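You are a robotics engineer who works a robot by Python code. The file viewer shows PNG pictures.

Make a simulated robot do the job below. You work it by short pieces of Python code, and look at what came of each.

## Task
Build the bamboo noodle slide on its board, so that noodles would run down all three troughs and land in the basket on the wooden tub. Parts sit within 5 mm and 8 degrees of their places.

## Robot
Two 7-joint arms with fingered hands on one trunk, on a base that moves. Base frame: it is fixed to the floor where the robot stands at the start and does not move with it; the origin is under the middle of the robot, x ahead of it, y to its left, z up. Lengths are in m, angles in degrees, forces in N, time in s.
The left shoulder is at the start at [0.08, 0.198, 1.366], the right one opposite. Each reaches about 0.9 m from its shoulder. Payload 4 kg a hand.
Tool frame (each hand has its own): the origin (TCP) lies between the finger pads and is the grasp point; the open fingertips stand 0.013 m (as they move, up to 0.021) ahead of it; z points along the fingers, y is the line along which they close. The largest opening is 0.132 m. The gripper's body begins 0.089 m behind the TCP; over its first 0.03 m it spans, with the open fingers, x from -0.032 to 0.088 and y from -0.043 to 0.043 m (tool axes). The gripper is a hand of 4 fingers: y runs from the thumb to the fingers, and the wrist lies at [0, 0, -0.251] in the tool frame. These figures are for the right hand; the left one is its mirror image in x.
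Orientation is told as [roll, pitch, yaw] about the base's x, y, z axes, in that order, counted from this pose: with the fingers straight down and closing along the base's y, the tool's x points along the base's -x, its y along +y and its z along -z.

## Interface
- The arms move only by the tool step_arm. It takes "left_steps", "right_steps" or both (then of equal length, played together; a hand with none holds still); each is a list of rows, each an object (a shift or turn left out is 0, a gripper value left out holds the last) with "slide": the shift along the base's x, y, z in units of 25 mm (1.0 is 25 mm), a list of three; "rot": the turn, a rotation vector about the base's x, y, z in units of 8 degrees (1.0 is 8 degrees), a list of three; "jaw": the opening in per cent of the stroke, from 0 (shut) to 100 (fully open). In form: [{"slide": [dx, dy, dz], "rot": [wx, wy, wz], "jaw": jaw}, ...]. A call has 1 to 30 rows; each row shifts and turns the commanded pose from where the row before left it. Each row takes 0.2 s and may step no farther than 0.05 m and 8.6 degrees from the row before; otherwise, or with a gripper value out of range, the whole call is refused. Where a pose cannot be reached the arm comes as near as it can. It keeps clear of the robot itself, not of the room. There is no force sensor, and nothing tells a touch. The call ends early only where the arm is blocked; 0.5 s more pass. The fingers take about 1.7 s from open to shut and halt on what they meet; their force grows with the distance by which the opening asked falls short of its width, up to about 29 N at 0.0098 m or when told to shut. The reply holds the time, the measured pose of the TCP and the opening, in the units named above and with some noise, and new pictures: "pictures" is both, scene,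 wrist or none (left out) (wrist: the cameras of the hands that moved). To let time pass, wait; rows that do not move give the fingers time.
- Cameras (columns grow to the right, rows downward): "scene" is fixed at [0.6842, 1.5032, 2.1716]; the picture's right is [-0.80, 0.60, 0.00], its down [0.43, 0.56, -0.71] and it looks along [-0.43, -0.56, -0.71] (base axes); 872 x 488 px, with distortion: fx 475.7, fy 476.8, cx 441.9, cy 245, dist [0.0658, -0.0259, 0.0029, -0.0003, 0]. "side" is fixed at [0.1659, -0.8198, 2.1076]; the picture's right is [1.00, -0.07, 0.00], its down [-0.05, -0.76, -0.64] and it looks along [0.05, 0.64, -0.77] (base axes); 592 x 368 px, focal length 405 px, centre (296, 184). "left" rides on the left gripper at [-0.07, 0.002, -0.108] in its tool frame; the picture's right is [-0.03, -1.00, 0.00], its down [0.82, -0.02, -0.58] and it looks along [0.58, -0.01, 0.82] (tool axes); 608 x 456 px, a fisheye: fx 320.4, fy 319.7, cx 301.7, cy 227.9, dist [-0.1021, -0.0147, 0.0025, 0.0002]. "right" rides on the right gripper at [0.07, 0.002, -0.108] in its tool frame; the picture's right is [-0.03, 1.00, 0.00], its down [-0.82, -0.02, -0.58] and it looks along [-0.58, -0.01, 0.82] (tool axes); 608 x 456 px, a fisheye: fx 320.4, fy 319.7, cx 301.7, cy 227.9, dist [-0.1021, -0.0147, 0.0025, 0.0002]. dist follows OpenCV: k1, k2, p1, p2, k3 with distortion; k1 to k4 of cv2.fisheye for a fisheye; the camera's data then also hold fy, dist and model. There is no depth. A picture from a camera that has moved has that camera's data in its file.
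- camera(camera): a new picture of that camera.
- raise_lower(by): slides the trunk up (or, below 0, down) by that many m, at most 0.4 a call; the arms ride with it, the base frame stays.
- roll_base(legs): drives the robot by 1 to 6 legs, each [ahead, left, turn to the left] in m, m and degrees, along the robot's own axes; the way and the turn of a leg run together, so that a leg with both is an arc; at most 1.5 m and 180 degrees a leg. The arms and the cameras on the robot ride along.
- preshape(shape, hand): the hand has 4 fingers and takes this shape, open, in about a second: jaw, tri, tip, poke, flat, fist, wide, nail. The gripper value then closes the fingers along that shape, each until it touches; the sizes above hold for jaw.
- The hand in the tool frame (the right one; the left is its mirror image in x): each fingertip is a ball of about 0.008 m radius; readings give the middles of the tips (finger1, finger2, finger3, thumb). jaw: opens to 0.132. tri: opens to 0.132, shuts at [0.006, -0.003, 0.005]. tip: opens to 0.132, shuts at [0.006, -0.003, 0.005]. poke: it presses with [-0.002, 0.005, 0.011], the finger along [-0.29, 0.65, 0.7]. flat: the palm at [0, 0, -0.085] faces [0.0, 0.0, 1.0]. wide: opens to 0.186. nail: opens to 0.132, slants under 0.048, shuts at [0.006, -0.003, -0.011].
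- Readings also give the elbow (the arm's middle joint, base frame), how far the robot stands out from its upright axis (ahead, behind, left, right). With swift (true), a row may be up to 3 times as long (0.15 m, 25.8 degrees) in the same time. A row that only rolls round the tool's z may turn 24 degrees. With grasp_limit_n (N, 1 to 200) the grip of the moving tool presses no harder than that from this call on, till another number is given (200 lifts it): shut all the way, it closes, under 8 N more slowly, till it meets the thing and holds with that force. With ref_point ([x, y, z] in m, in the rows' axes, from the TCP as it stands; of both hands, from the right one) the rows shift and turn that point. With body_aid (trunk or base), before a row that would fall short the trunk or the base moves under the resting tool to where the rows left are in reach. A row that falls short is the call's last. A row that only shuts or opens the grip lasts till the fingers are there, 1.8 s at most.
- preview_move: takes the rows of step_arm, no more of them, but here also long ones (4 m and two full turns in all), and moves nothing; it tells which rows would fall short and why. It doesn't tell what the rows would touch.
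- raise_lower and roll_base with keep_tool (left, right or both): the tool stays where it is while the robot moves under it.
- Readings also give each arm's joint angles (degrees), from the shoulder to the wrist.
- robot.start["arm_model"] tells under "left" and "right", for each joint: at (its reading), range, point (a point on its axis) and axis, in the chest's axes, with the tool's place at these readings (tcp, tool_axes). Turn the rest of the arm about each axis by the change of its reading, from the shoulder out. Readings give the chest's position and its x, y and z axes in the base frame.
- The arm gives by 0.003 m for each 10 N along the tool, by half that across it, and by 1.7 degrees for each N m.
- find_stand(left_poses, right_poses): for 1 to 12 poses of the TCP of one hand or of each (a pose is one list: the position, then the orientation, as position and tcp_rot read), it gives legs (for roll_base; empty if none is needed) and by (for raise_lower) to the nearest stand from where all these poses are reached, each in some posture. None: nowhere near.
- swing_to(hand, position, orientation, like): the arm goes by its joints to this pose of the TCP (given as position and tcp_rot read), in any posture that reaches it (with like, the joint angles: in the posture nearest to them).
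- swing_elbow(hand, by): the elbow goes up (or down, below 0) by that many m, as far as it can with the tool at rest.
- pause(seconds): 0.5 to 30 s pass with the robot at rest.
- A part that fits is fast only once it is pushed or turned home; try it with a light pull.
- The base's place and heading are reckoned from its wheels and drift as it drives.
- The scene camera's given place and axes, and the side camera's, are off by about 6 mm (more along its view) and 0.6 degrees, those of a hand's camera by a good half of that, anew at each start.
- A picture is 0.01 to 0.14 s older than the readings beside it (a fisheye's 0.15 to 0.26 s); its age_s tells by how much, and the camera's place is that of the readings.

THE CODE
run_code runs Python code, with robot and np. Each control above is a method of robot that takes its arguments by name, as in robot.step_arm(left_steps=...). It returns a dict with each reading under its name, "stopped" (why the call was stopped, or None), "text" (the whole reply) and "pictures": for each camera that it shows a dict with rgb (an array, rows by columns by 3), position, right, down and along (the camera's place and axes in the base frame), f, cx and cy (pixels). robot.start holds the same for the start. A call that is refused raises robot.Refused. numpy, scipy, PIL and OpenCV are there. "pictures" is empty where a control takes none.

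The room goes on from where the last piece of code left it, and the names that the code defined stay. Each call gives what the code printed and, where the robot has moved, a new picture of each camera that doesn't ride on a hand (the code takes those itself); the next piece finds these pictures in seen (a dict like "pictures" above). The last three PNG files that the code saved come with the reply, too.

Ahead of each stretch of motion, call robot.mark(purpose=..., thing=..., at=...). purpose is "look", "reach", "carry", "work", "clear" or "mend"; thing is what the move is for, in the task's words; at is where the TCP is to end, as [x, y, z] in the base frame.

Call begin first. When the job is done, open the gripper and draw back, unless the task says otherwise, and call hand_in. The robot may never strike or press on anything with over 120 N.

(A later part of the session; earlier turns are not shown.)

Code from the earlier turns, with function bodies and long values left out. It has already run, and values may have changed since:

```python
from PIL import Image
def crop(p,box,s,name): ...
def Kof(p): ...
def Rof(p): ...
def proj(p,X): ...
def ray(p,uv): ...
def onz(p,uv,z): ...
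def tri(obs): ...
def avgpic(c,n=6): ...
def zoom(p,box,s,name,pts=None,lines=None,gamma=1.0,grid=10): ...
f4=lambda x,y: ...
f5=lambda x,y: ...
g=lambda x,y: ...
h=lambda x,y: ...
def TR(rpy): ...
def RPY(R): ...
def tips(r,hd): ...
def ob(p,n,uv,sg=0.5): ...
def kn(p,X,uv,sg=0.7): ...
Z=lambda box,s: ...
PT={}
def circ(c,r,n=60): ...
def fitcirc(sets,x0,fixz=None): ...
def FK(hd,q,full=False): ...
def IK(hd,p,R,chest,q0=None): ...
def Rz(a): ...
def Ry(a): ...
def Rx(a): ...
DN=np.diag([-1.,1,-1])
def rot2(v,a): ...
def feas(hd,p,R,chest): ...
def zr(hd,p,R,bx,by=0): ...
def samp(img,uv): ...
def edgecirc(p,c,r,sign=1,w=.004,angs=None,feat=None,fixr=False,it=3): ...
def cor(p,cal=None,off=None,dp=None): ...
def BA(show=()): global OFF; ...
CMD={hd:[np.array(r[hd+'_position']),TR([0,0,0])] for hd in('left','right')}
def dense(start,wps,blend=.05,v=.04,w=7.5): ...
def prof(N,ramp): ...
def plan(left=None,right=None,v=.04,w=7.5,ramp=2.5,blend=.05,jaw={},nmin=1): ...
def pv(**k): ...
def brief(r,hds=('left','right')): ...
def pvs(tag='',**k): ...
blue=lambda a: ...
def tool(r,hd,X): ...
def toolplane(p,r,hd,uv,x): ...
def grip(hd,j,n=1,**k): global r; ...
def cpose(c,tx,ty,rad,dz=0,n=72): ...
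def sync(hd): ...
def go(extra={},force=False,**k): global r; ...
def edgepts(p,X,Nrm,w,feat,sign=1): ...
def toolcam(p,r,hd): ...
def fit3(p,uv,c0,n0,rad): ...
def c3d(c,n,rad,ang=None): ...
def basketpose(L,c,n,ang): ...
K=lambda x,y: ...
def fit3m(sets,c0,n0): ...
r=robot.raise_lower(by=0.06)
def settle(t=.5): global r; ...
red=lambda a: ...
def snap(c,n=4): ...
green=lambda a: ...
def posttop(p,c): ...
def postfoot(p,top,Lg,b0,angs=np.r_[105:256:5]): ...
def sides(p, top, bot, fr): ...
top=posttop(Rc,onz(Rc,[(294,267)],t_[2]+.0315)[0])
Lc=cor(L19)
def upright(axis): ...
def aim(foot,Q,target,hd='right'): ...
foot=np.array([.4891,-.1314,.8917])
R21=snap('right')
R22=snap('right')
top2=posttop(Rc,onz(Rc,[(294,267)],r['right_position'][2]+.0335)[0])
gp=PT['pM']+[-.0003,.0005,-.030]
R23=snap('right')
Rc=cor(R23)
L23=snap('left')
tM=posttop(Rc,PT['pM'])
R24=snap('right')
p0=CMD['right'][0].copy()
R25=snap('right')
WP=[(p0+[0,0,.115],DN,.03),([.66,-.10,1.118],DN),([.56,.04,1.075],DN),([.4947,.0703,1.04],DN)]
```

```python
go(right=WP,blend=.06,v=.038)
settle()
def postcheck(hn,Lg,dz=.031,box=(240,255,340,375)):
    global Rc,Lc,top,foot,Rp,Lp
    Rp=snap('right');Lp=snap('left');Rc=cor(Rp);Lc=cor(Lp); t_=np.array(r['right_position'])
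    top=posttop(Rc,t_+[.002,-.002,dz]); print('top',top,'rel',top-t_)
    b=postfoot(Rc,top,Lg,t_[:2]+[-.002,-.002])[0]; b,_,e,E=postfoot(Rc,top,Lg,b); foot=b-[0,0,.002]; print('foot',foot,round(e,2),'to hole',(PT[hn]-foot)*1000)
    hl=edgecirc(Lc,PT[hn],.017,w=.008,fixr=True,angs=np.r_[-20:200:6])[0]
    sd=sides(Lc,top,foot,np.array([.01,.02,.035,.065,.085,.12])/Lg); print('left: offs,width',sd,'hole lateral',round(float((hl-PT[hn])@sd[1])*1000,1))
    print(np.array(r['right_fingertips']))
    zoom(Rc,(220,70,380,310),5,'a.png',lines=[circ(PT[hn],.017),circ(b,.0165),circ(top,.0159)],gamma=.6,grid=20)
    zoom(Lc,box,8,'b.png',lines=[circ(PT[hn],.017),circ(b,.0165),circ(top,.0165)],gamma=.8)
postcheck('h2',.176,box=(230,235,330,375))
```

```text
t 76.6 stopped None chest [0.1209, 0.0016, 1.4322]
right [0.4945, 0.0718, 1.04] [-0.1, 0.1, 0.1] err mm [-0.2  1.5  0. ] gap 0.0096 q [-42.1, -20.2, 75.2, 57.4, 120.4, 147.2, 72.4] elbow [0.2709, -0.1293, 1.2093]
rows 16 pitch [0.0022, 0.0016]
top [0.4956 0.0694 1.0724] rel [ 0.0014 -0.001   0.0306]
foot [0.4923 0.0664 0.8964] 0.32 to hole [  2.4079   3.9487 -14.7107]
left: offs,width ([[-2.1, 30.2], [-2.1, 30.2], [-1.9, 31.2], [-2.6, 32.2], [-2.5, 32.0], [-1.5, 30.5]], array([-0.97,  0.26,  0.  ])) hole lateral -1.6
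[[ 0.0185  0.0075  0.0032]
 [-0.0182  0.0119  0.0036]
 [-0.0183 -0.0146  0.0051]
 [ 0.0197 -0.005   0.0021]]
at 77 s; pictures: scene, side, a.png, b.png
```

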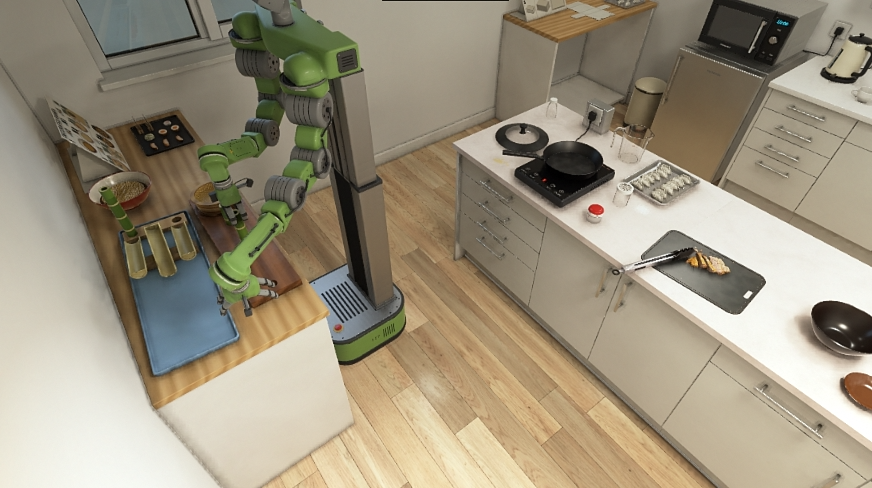

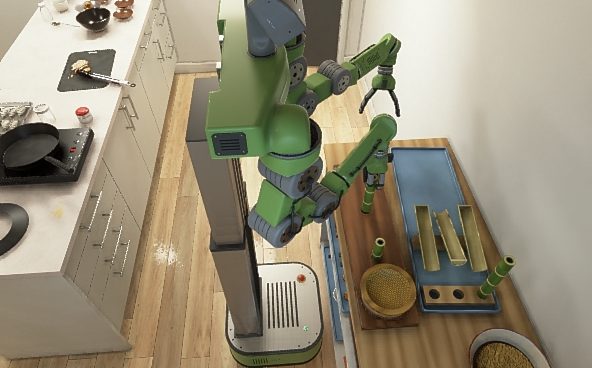

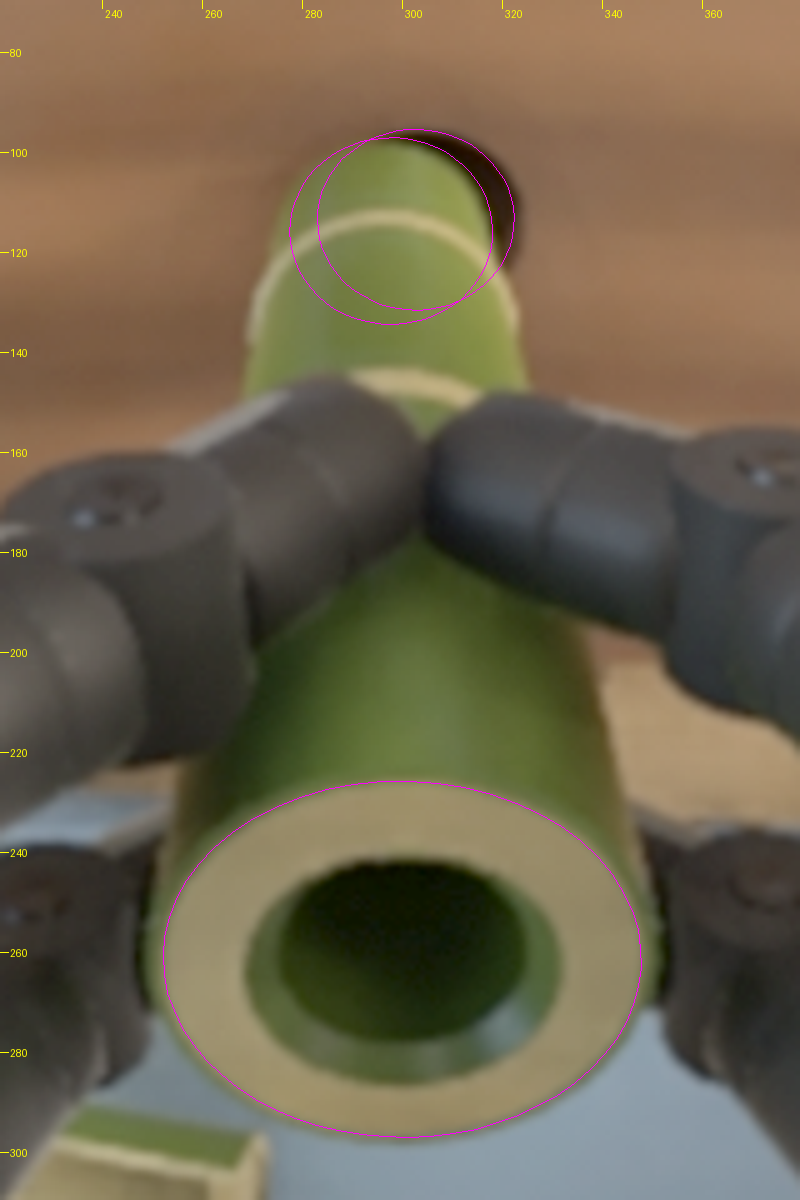

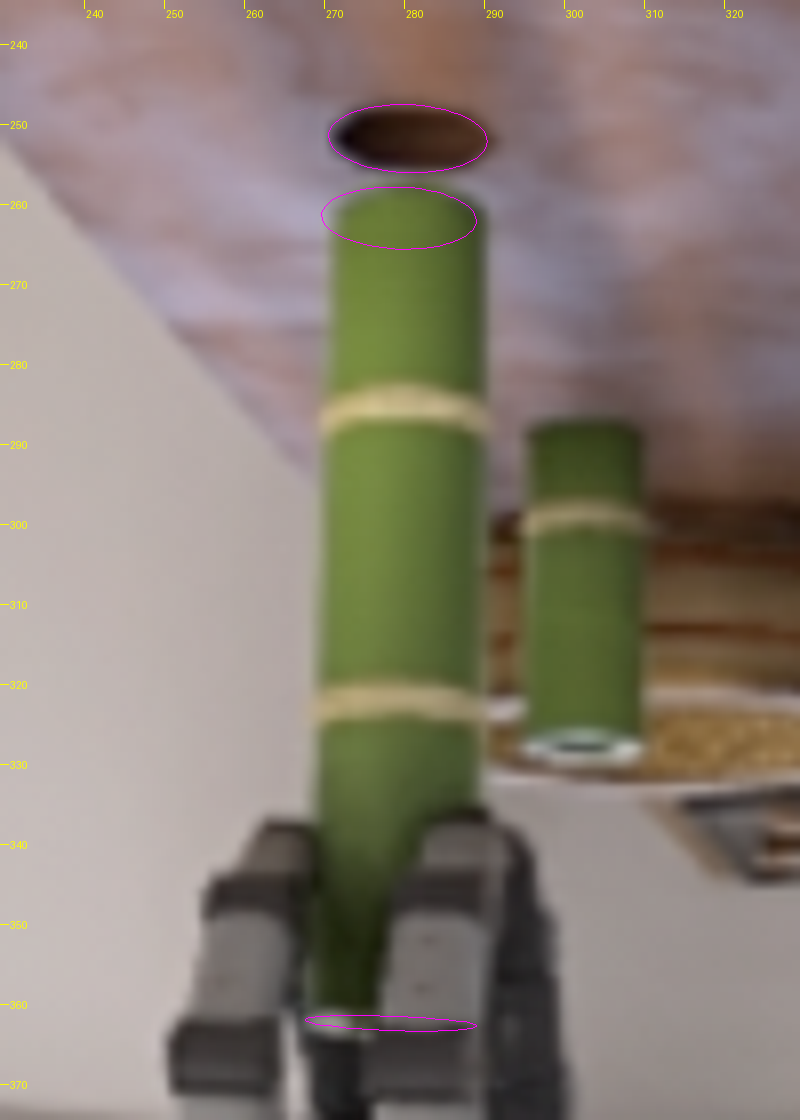

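```python
Q=upright(top-foot); p1,R1_=aim(foot,Q,[foot[0]+.002,foot[1]+.0044,.888]); print(p1,RPY(R1_))
go(right=[(p1,R1_,.002),(p1-[0,0,.012],R1_)],v=.0045,w=1.6,ramp=1.5)
R26=snap('right');L26=snap('left');Rc=cor(R26)
zoom(Rc,(220,70,380,310),5,'a.png',lines=[circ(PT['h2'],.017)],gamma=.6,grid=20)
zoom(cor(L26),(230,235,330,375),8,'b.png',lines=[circ(PT['h2'],.017)],gamma=.8)
top2=posttop(Rc,np.array(r['right_position'])+[.001,-.001,.031]); print('top',top2,'rel',tool(r,'right',top2))
```

```text
[0.494  0.0722 1.0317] [ 0.9817 -1.0678 -0.0091]
t 78.6 stopped None chest [0.1194, 0.0026, 1.4326]
right [0.4932, 0.0729, 1.0259] [1.0, -0.8, 0.0] err mm [-0.8  0.7  6.2] gap 0.0099 q [-42.1, -20.0, 70.6, 61.5, 123.8, 143.4, 75.7] elbow [0.2689, -0.1329, 1.1963]
rows 6 pitch [0.0012, 0.0017]
top [0.4939 0.0718 1.0569] rel [[-0.0011 -0.0005 -0.031 ]]
at 79 s; pictures: scene, side, a.png, b.png
```

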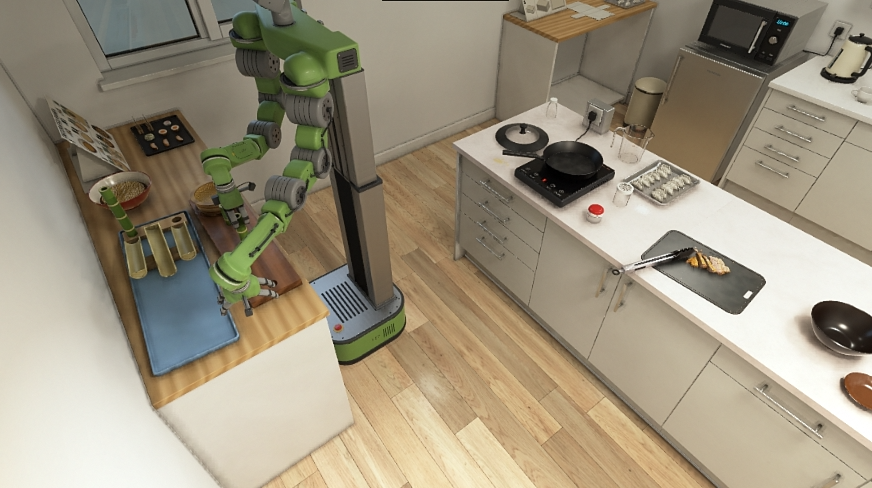

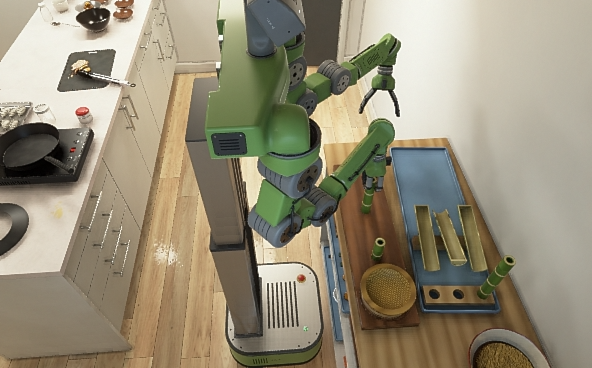

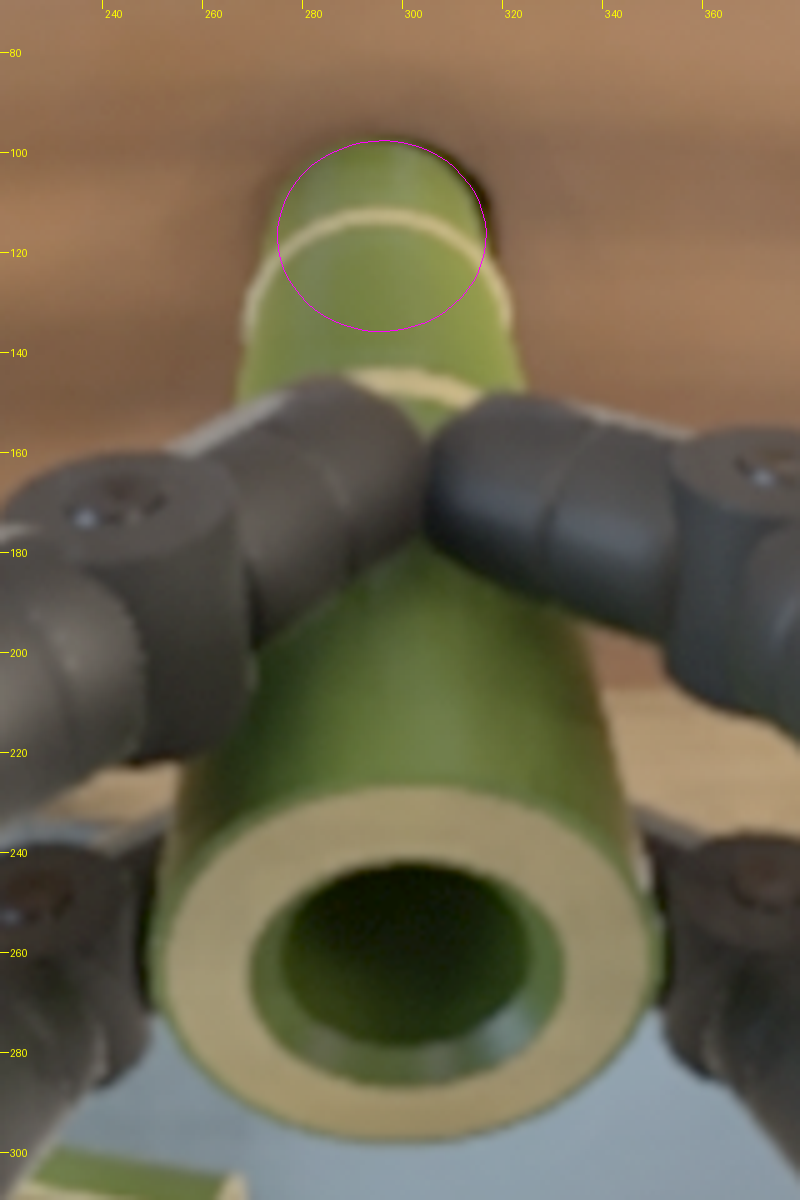

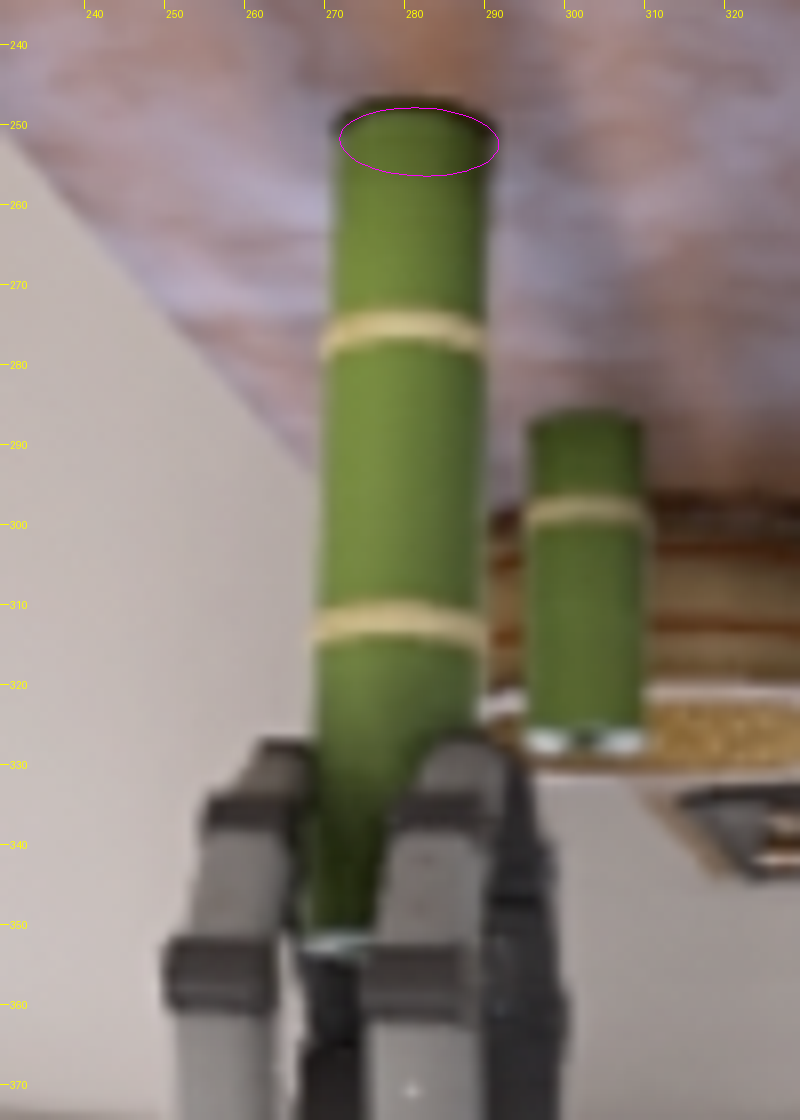

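```python
robot.mark(purpose='mend',thing='middle bamboo post',at=[.4937,.074,1.004])
p0=CMD['right'][0].copy()
go(right=[(p0+[0,.0005,.008],None,0),(p0+[-.0002,.0018,.008],None,0),(p0+[-.0002,.0018,0],None)],v=.003,ramp=1)
R27=snap('right');L27=snap('left');Rc=cor(R27)
zoom(Rc,(220,70,380,310),5,'a.png',lines=[circ(PT['h2'],.017)],gamma=.6,grid=20)
zoom(cor(L27),(230,235,330,375),8,'b.png',lines=[circ(PT['h2'],.017)],gamma=.8)
top2=posttop(Rc,np.array(r['right_position'])+[.001,-.001,.031]); print('top',top2,'rel',tool(r,'right',top2))
```

```text
t 80.8 stopped None chest [0.1209, 0.0034, 1.4332]
right [0.4943, 0.073, 1.0189] [0.9, -0.6, 0.2] err mm [ 0.5 -1.  -0.8] gap 0.0098 q [-42.3, -19.5, 69.0, 61.9, 124.5, 142.4, 76.5] elbow [0.2699, -0.1337, 1.1923]
rows 7 pitch [0.0021, 0.0016]
top [0.4954 0.0712 1.0495] rel [[-0.0015 -0.0013 -0.0306]]
at 81 s; pictures: scene, side, a.png, b.png
```

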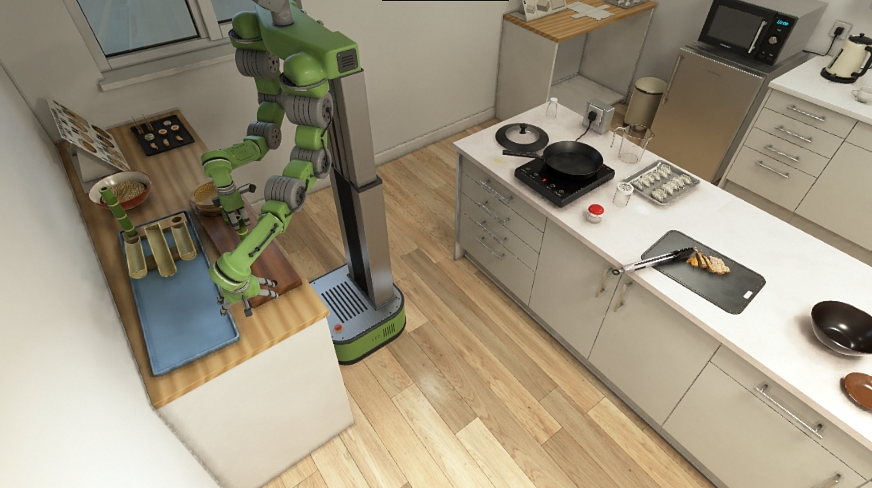

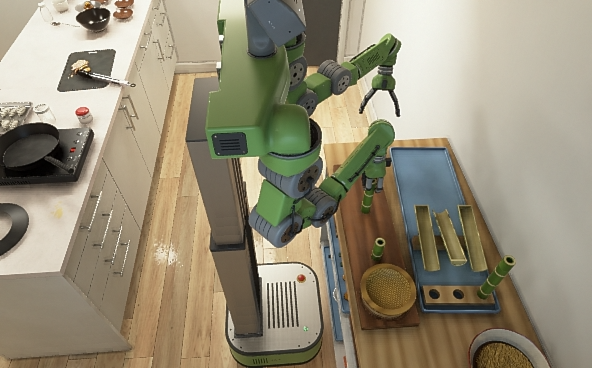

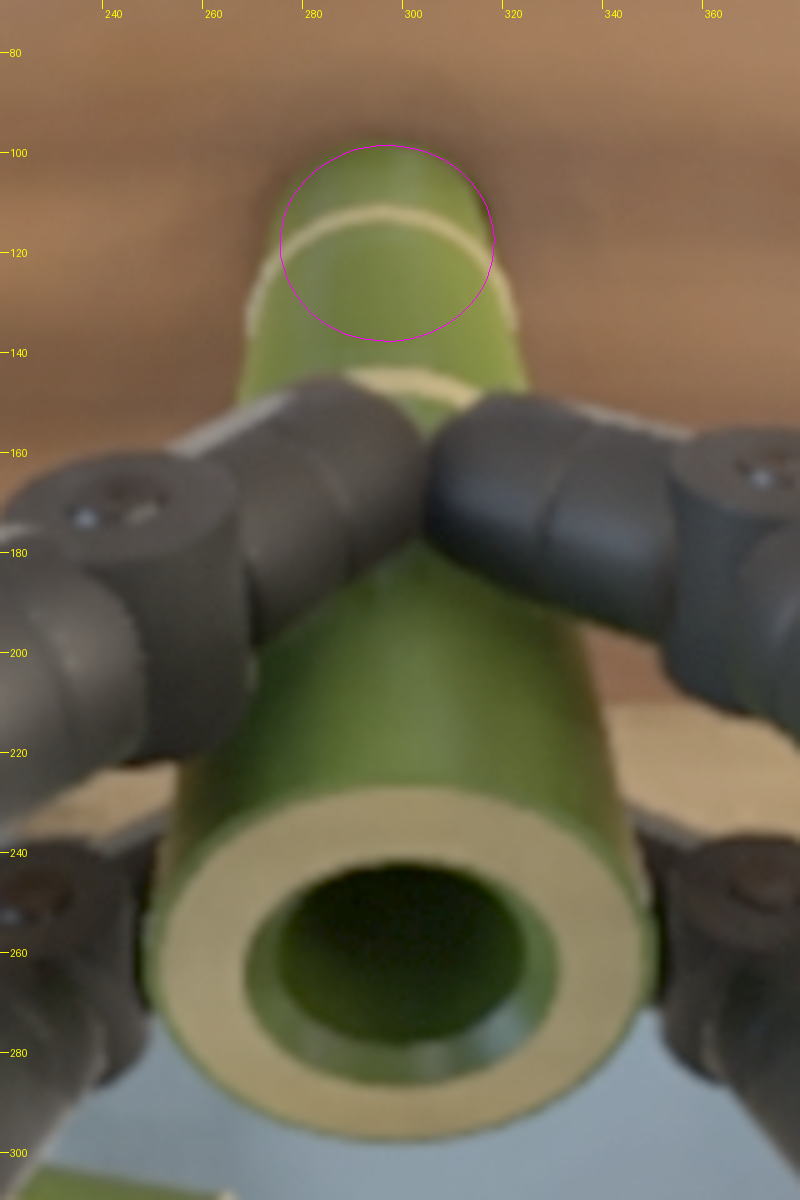

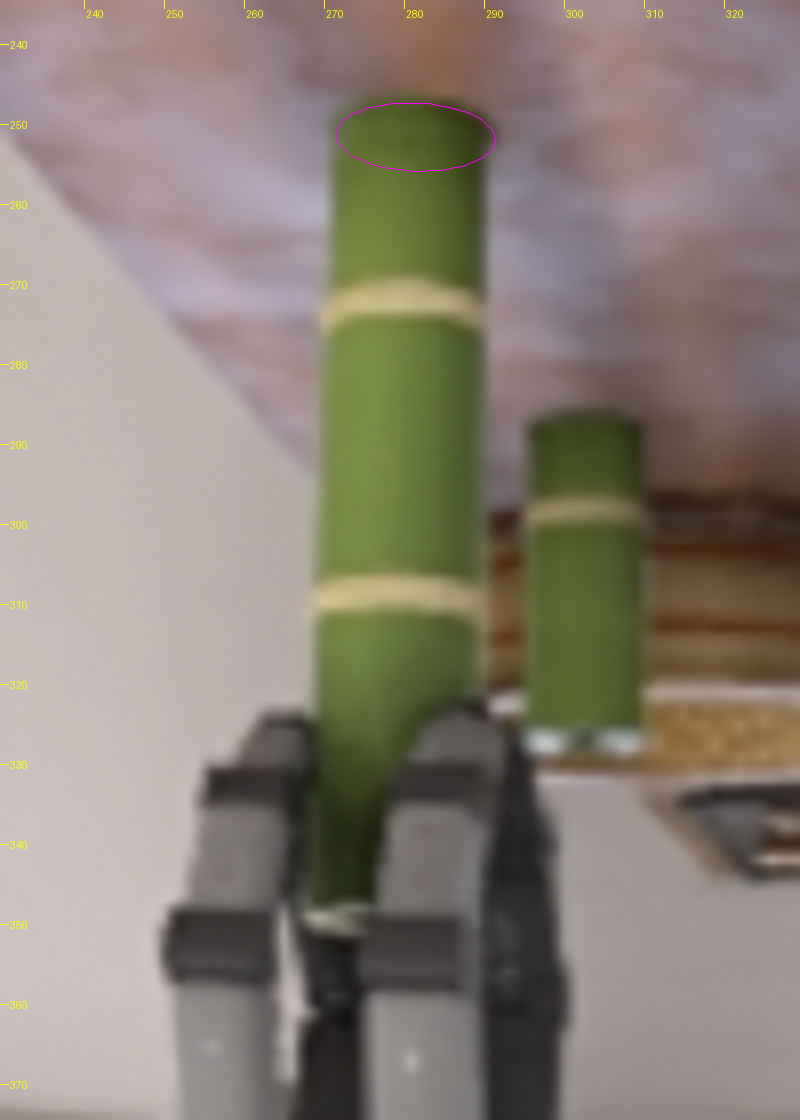

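```python
robot.mark(purpose='work',thing='middle bamboo post',at=list(CMD['right'][0]-[0,0,.017]))
go(right=[(CMD['right'][0]-[0,0,.0195],None)],v=.006,ramp=1.5)
R28=snap('right');Rc=cor(R28)
top2=posttop(Rc,np.array(r['right_position'])+[.001,-.001,.031]); print('top',top2,'rel',tool(r,'right',top2))
zoom(cor(snap('left')),(230,235,330,375),8,'b.png',lines=[circ(PT['h2'],.017)],gamma=.8)
```

```text
t 82.3 stopped None chest [0.1201, 0.002, 1.4318]
right [0.4941, 0.0742, 1.0042] [1.2, -0.8, 0.1] err mm [0.3 0.2 4. ] gap 0.0101 q [-42.3, -18.3, 65.3, 63.1, 126.9, 139.3, 78.9] elbow [0.2689, -0.1341, 1.1841]
rows 5 pitch [0.0011, 0.0012]
top [0.4949 0.0726 1.0352] rel [[-0.0012 -0.001  -0.0311]]
at 82 s; pictures: scene, side, b.png
```

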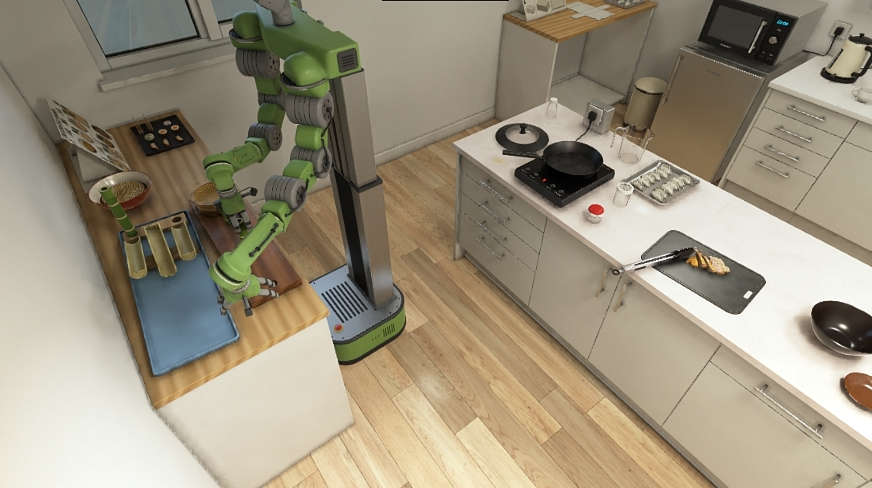

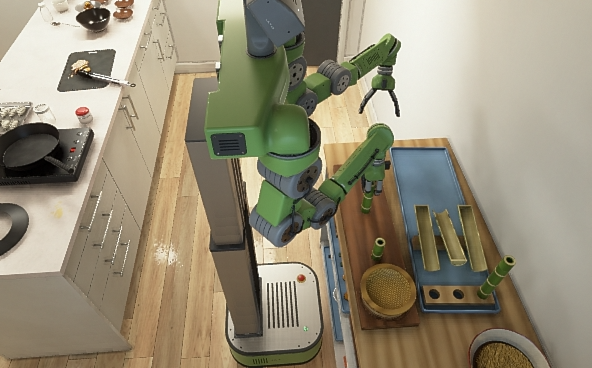

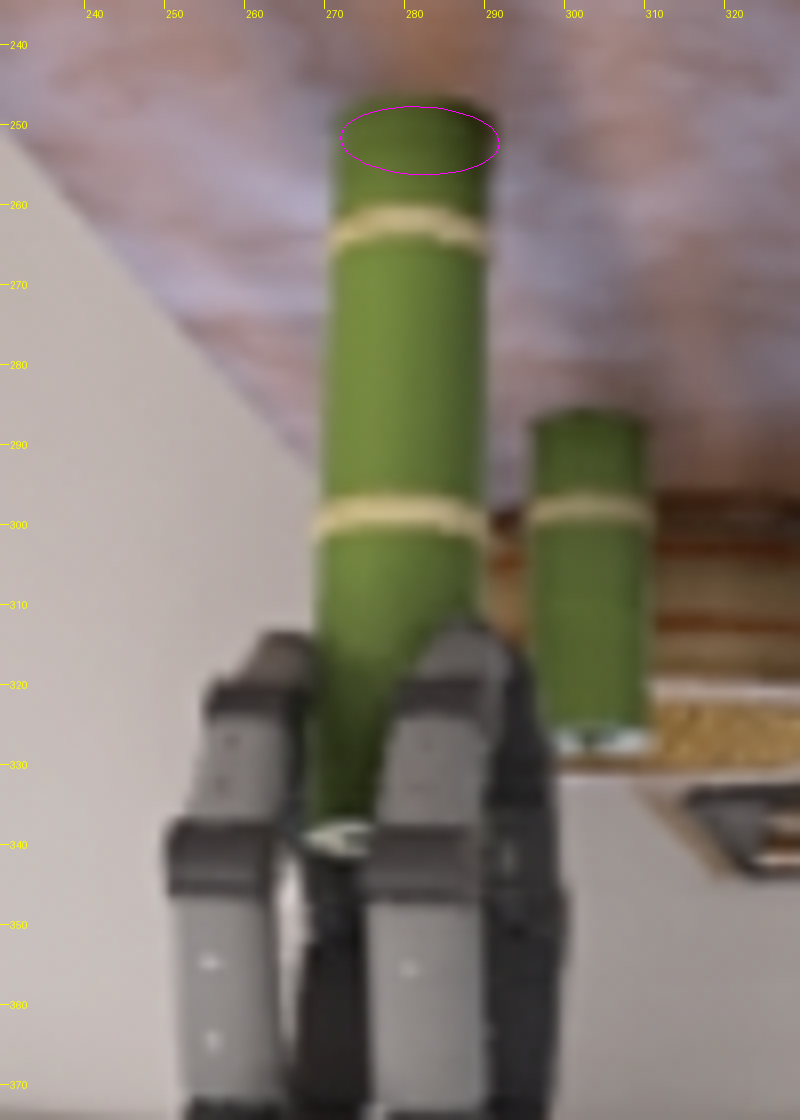

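```python
robot.mark(purpose='clear',thing='middle bamboo post',at=[.495,.072,1.07])
grip('right',44)
gp=PT['pL']+[0,0,-.031]
robot.mark(purpose='reach',thing='tall bamboo post',at=list(gp))
go(right=[([.494,.072,1.075],DN,.02),([.68,-.07,1.125],DN,.1),([gp[0],gp[1],1.145],DN,.025),([gp[0],gp[1],1.115],DN)],v=.04)
R29=snap('right');Rc=cor(R29)
tL=posttop(Rc,PT['pL']); print(tL,tool(r,'right',tL))
zoom(Rc,(0,0,608,456),2,'a.png',lines=[circ(PT['pL'],.016)],gamma=.8,grid=50)
zoom(cor(snap('left')),(230,235,330,375),8,'b.png',lines=[circ(PT['h2'],.017),circ([*PT['h2'][:2],1.035],.016)],gamma=.8)
```

```text
t 83.4 stopped None chest [0.12, 0.0021, 1.4325]
right [0.493, 0.0726, 0.9998] [0.9, -0.7, 0.1] err mm [-0.8 -1.4 -0.4] gap 0.059 q [-42.4, -18.5, 64.7, 63.3, 127.2, 138.8, 79.3] elbow [0.266, -0.1331, 1.1853]
[[ 0.0186  0.0376  0.005 ]
 [-0.0185  0.0388  0.0052]
 [-0.0178 -0.0388  0.0053]
 [ 0.0181 -0.0373  0.0046]]
t 87.9 stopped None chest [0.1233, 0.0016, 1.4332]
right [0.8088, -0.29, 1.114] [0.0, 0.0, 0.0] err mm [-2.2 -0.1 -1. ] gap 0.0589 q [8.8, 54.4, 27.5, 18.6, 136.2, 125.1, 37.2] elbow [0.5024, -0.2457, 1.3459]
rows 17 pitch [0.0032, 0.0008]
[ 0.8101 -0.2892  1.0985] [[-0.0013  0.0008  0.0155]]
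at 88 s; pictures: scene, side, a.png, b.png
```

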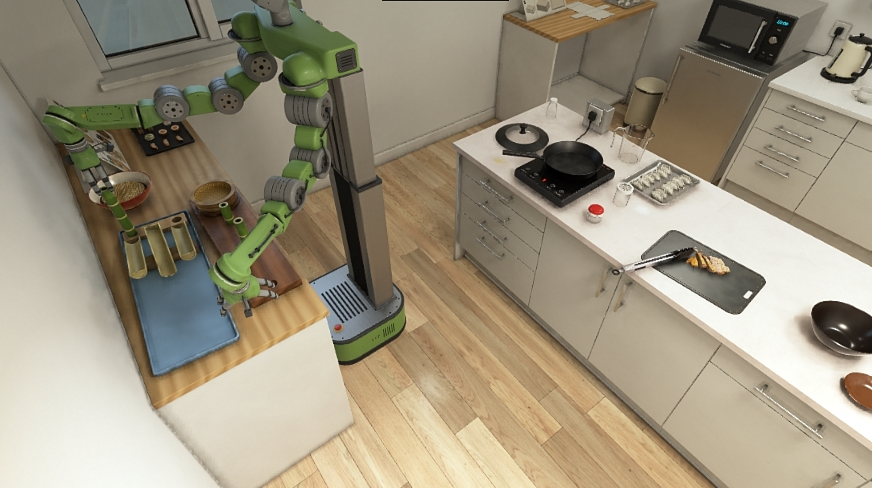

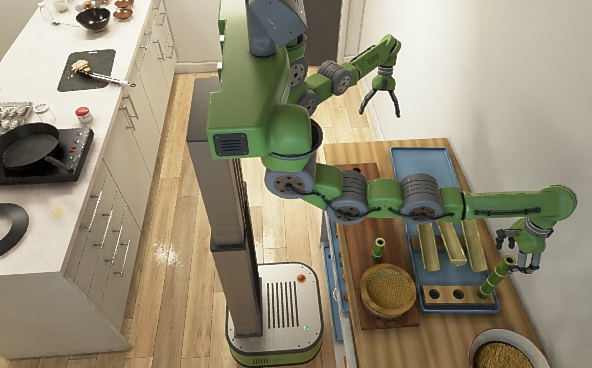

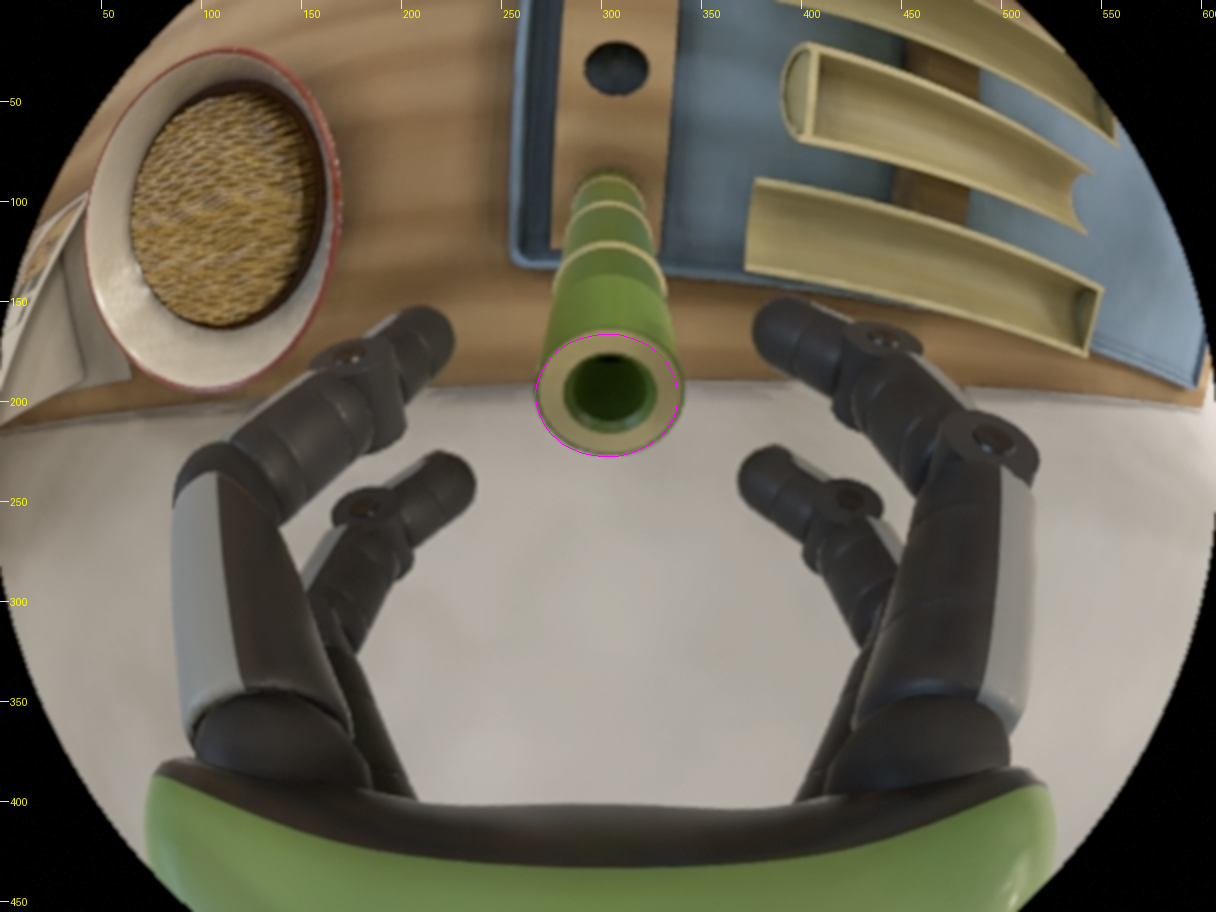

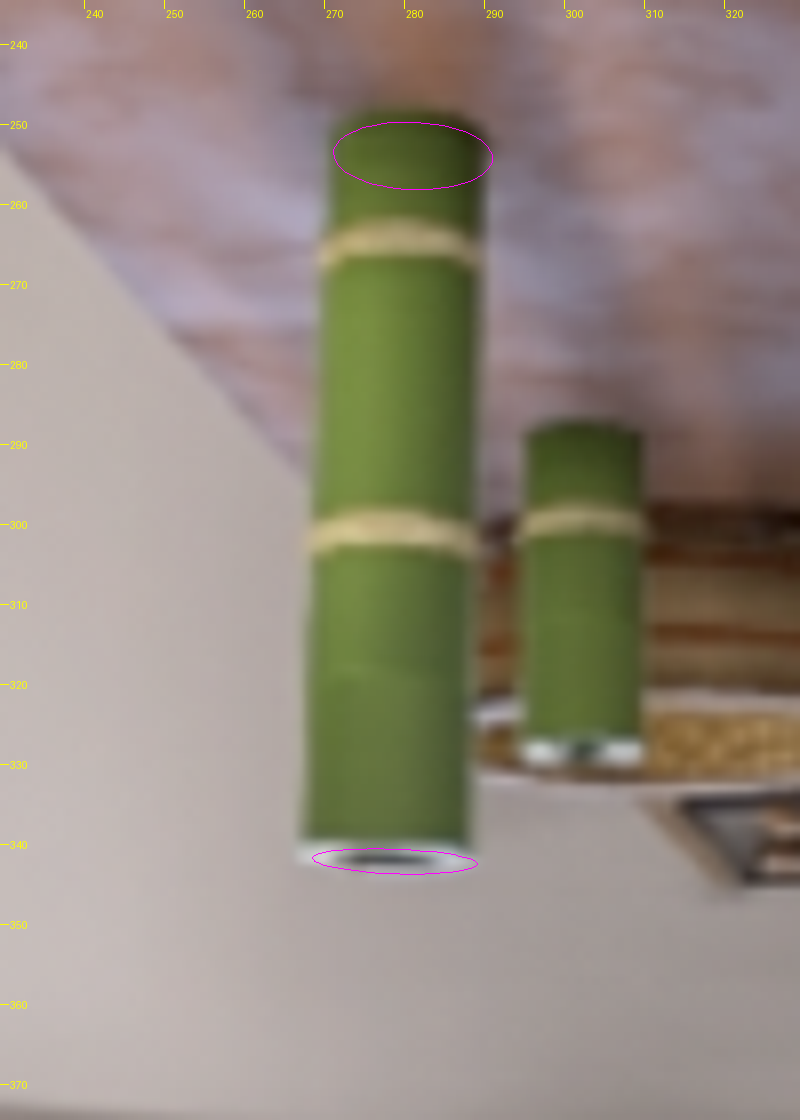

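```python
go(right=[(CMD['right'][0]*[1,1,0]+[.0008,.0005,1.067],DN)],v=.014,ramp=2)
R30=snap('right'); tL=posttop(cor(R30),PT['pL']); rel=tool(r,'right',tL)[0]; print(tL,rel)
if np.hypot(rel[0],rel[1])<.0035:
    grip('right',0,grasp_limit_n=13)
    robot.mark(purpose='carry',thing='tall bamboo post',at=[.4952,.2708,1.066])
    p0=CMD['right'][0].copy()
    go(right=[(p0+[0,0,.032],DN)],v=.012,ramp=1.5)
    R31=snap('right')
    Image.fromarray(np.hstack([R30['rgb'][60:330,170:430],R31['rgb'][60:330,170:430]])).resize((1560,810),Image.BICUBIC).save('a.png')
    print(np.array(r['right_fingertips']))
    WP=[(p0+[0,0,.12],DN,.03),([.74,.0,1.185],DN,.12),([.58,.21,1.135],DN),([.4952,.2708,1.10],DN)]
    pvs(right=WP,blend=.06)
```

```text
t 89.6 stopped None chest [0.1236, 0.0015, 1.4332]
right [0.8116, -0.2912, 1.0694] [0.0, 0.0, 0.0] err mm [-0.2 -1.8  2.4] gap 0.0589 q [8.8, 55.6, 19.1, 21.0, 140.4, 117.7, 41.5] elbow [0.5027, -0.2446, 1.331]
rows 6 pitch [0.0034, 0.0006]
[ 0.8112 -0.2908  1.0966] [ 0.0004  0.0004 -0.0272]
t 92.6 stopped None chest [0.1231, 0.0017, 1.4333]
right [0.8117, -0.2901, 1.068] [0.1, -0.1, 0.0] err mm [-0.1 -0.7  1. ] gap 0.0097 q [8.8, 55.5, 19.0, 21.1, 140.7, 117.5, 41.6] elbow [0.5042, -0.245, 1.3272]
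[[ 0.0173  0.0088  0.0035]
 [-0.0183  0.013   0.0043]
 [-0.0177 -0.0141  0.0058]
 [ 0.0205 -0.0057  0.0016]]
t 94.3 stopped None chest [0.1224, 0.0017, 1.4276]
right [0.8109, -0.2916, 1.098] [0.0, 0.0, 0.0] err mm [-0.9 -2.2 -1. ] gap 0.0096 q [8.8, 55.2, 23.6, 21.1, 136.7, 124.2, 37.7] elbow [0.5049, -0.2446, 1.3347]
rows 4 pitch [0.0034, 0.0006]
[[ 0.0173  0.0088  0.0035]
 [-0.0183  0.013   0.0043]
 [-0.0177 -0.0141  0.0058]
 [ 0.0204 -0.0045  0.0022]]
 rows 21 ['every row is in reach']
at 94 s; pictures: scene, side, a.png
```

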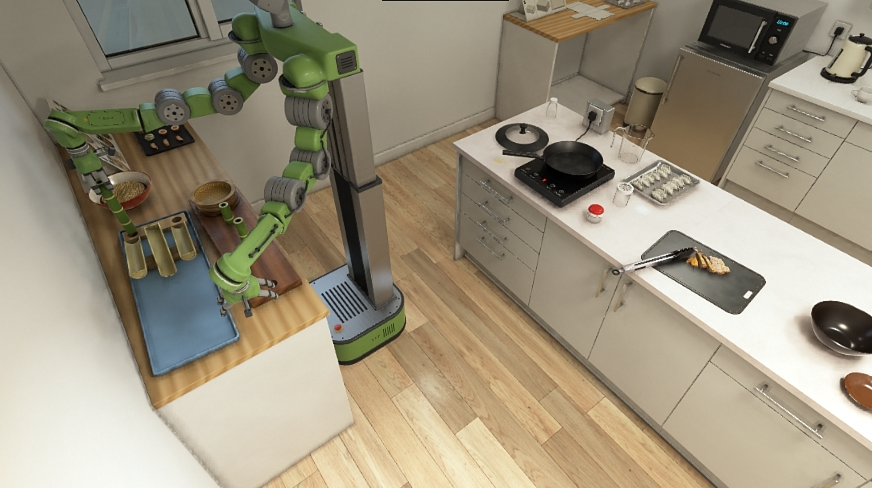

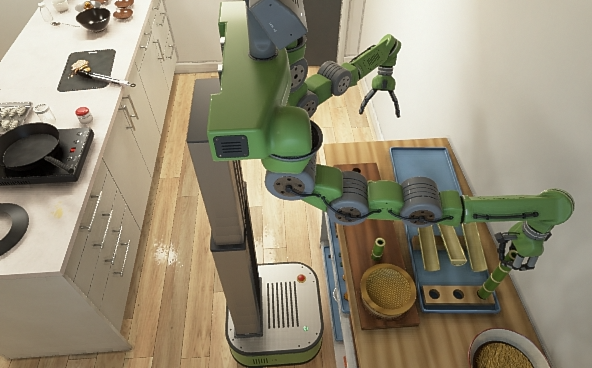

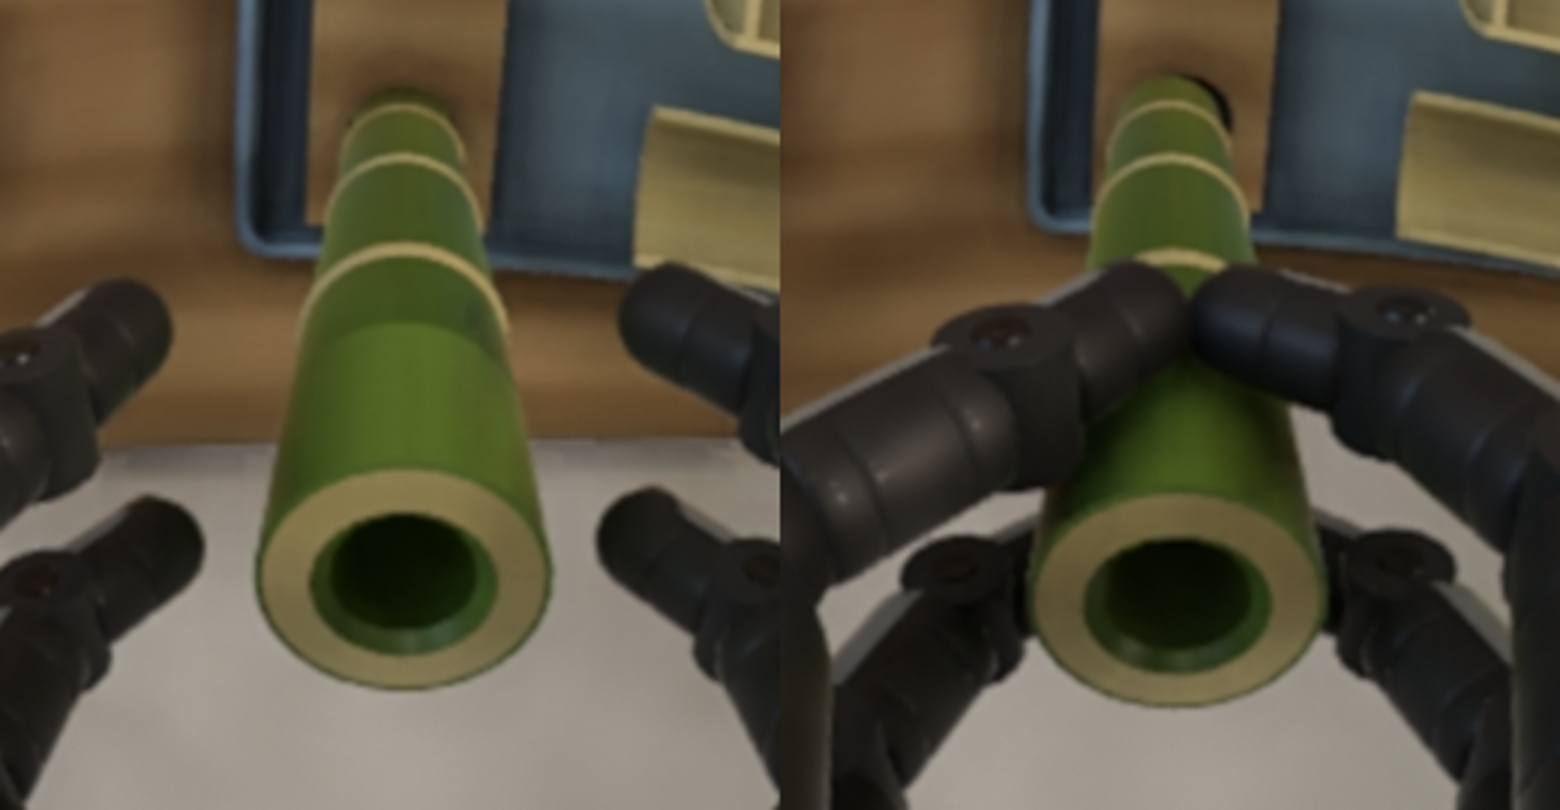

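```python
WP[-1]=([.497,.274,1.10],DN)
go(right=WP,blend=.06,v=.038)
settle()
postcheck('h3',.238,dz=.029,box=(180,160,290,400))
```

```text
t 99.7 stopped None chest [0.1206, 0.0033, 1.4333]
right [0.496, 0.2731, 1.0997] [0.0, 0.0, 0.0] err mm [-1.  -0.9 -0.3] gap 0.0094 q [-57.6, 30.3, 42.3, 39.4, 121.5, 146.0, 89.0] elbow [0.3363, 0.0171, 1.2724]
rows 22 pitch [0.0023, 0.0026]
top [0.4996 0.2729 1.1296] rel [0.0024 0.     0.0278]
foot [0.4933 0.2688 0.8916] 0.45 to hole [ 1.9303  1.998  -9.9432]
left: offs,width ([[-0.6, 32.2], [-0.5, 32.5], [-0.1, 32.2], [0.1, 32.2], [0.0, 32.0], [0.3, 31.5]], array([-0.91,  0.41,  0.  ])) hole lateral 0.2
[[ 0.0175  0.0096  0.003 ]
 [-0.0183  0.013   0.0043]
 [-0.0177 -0.0141  0.0058]
 [ 0.0204 -0.0045  0.0022]]
at 100 s; pictures: scene, side, a.png, b.png
```

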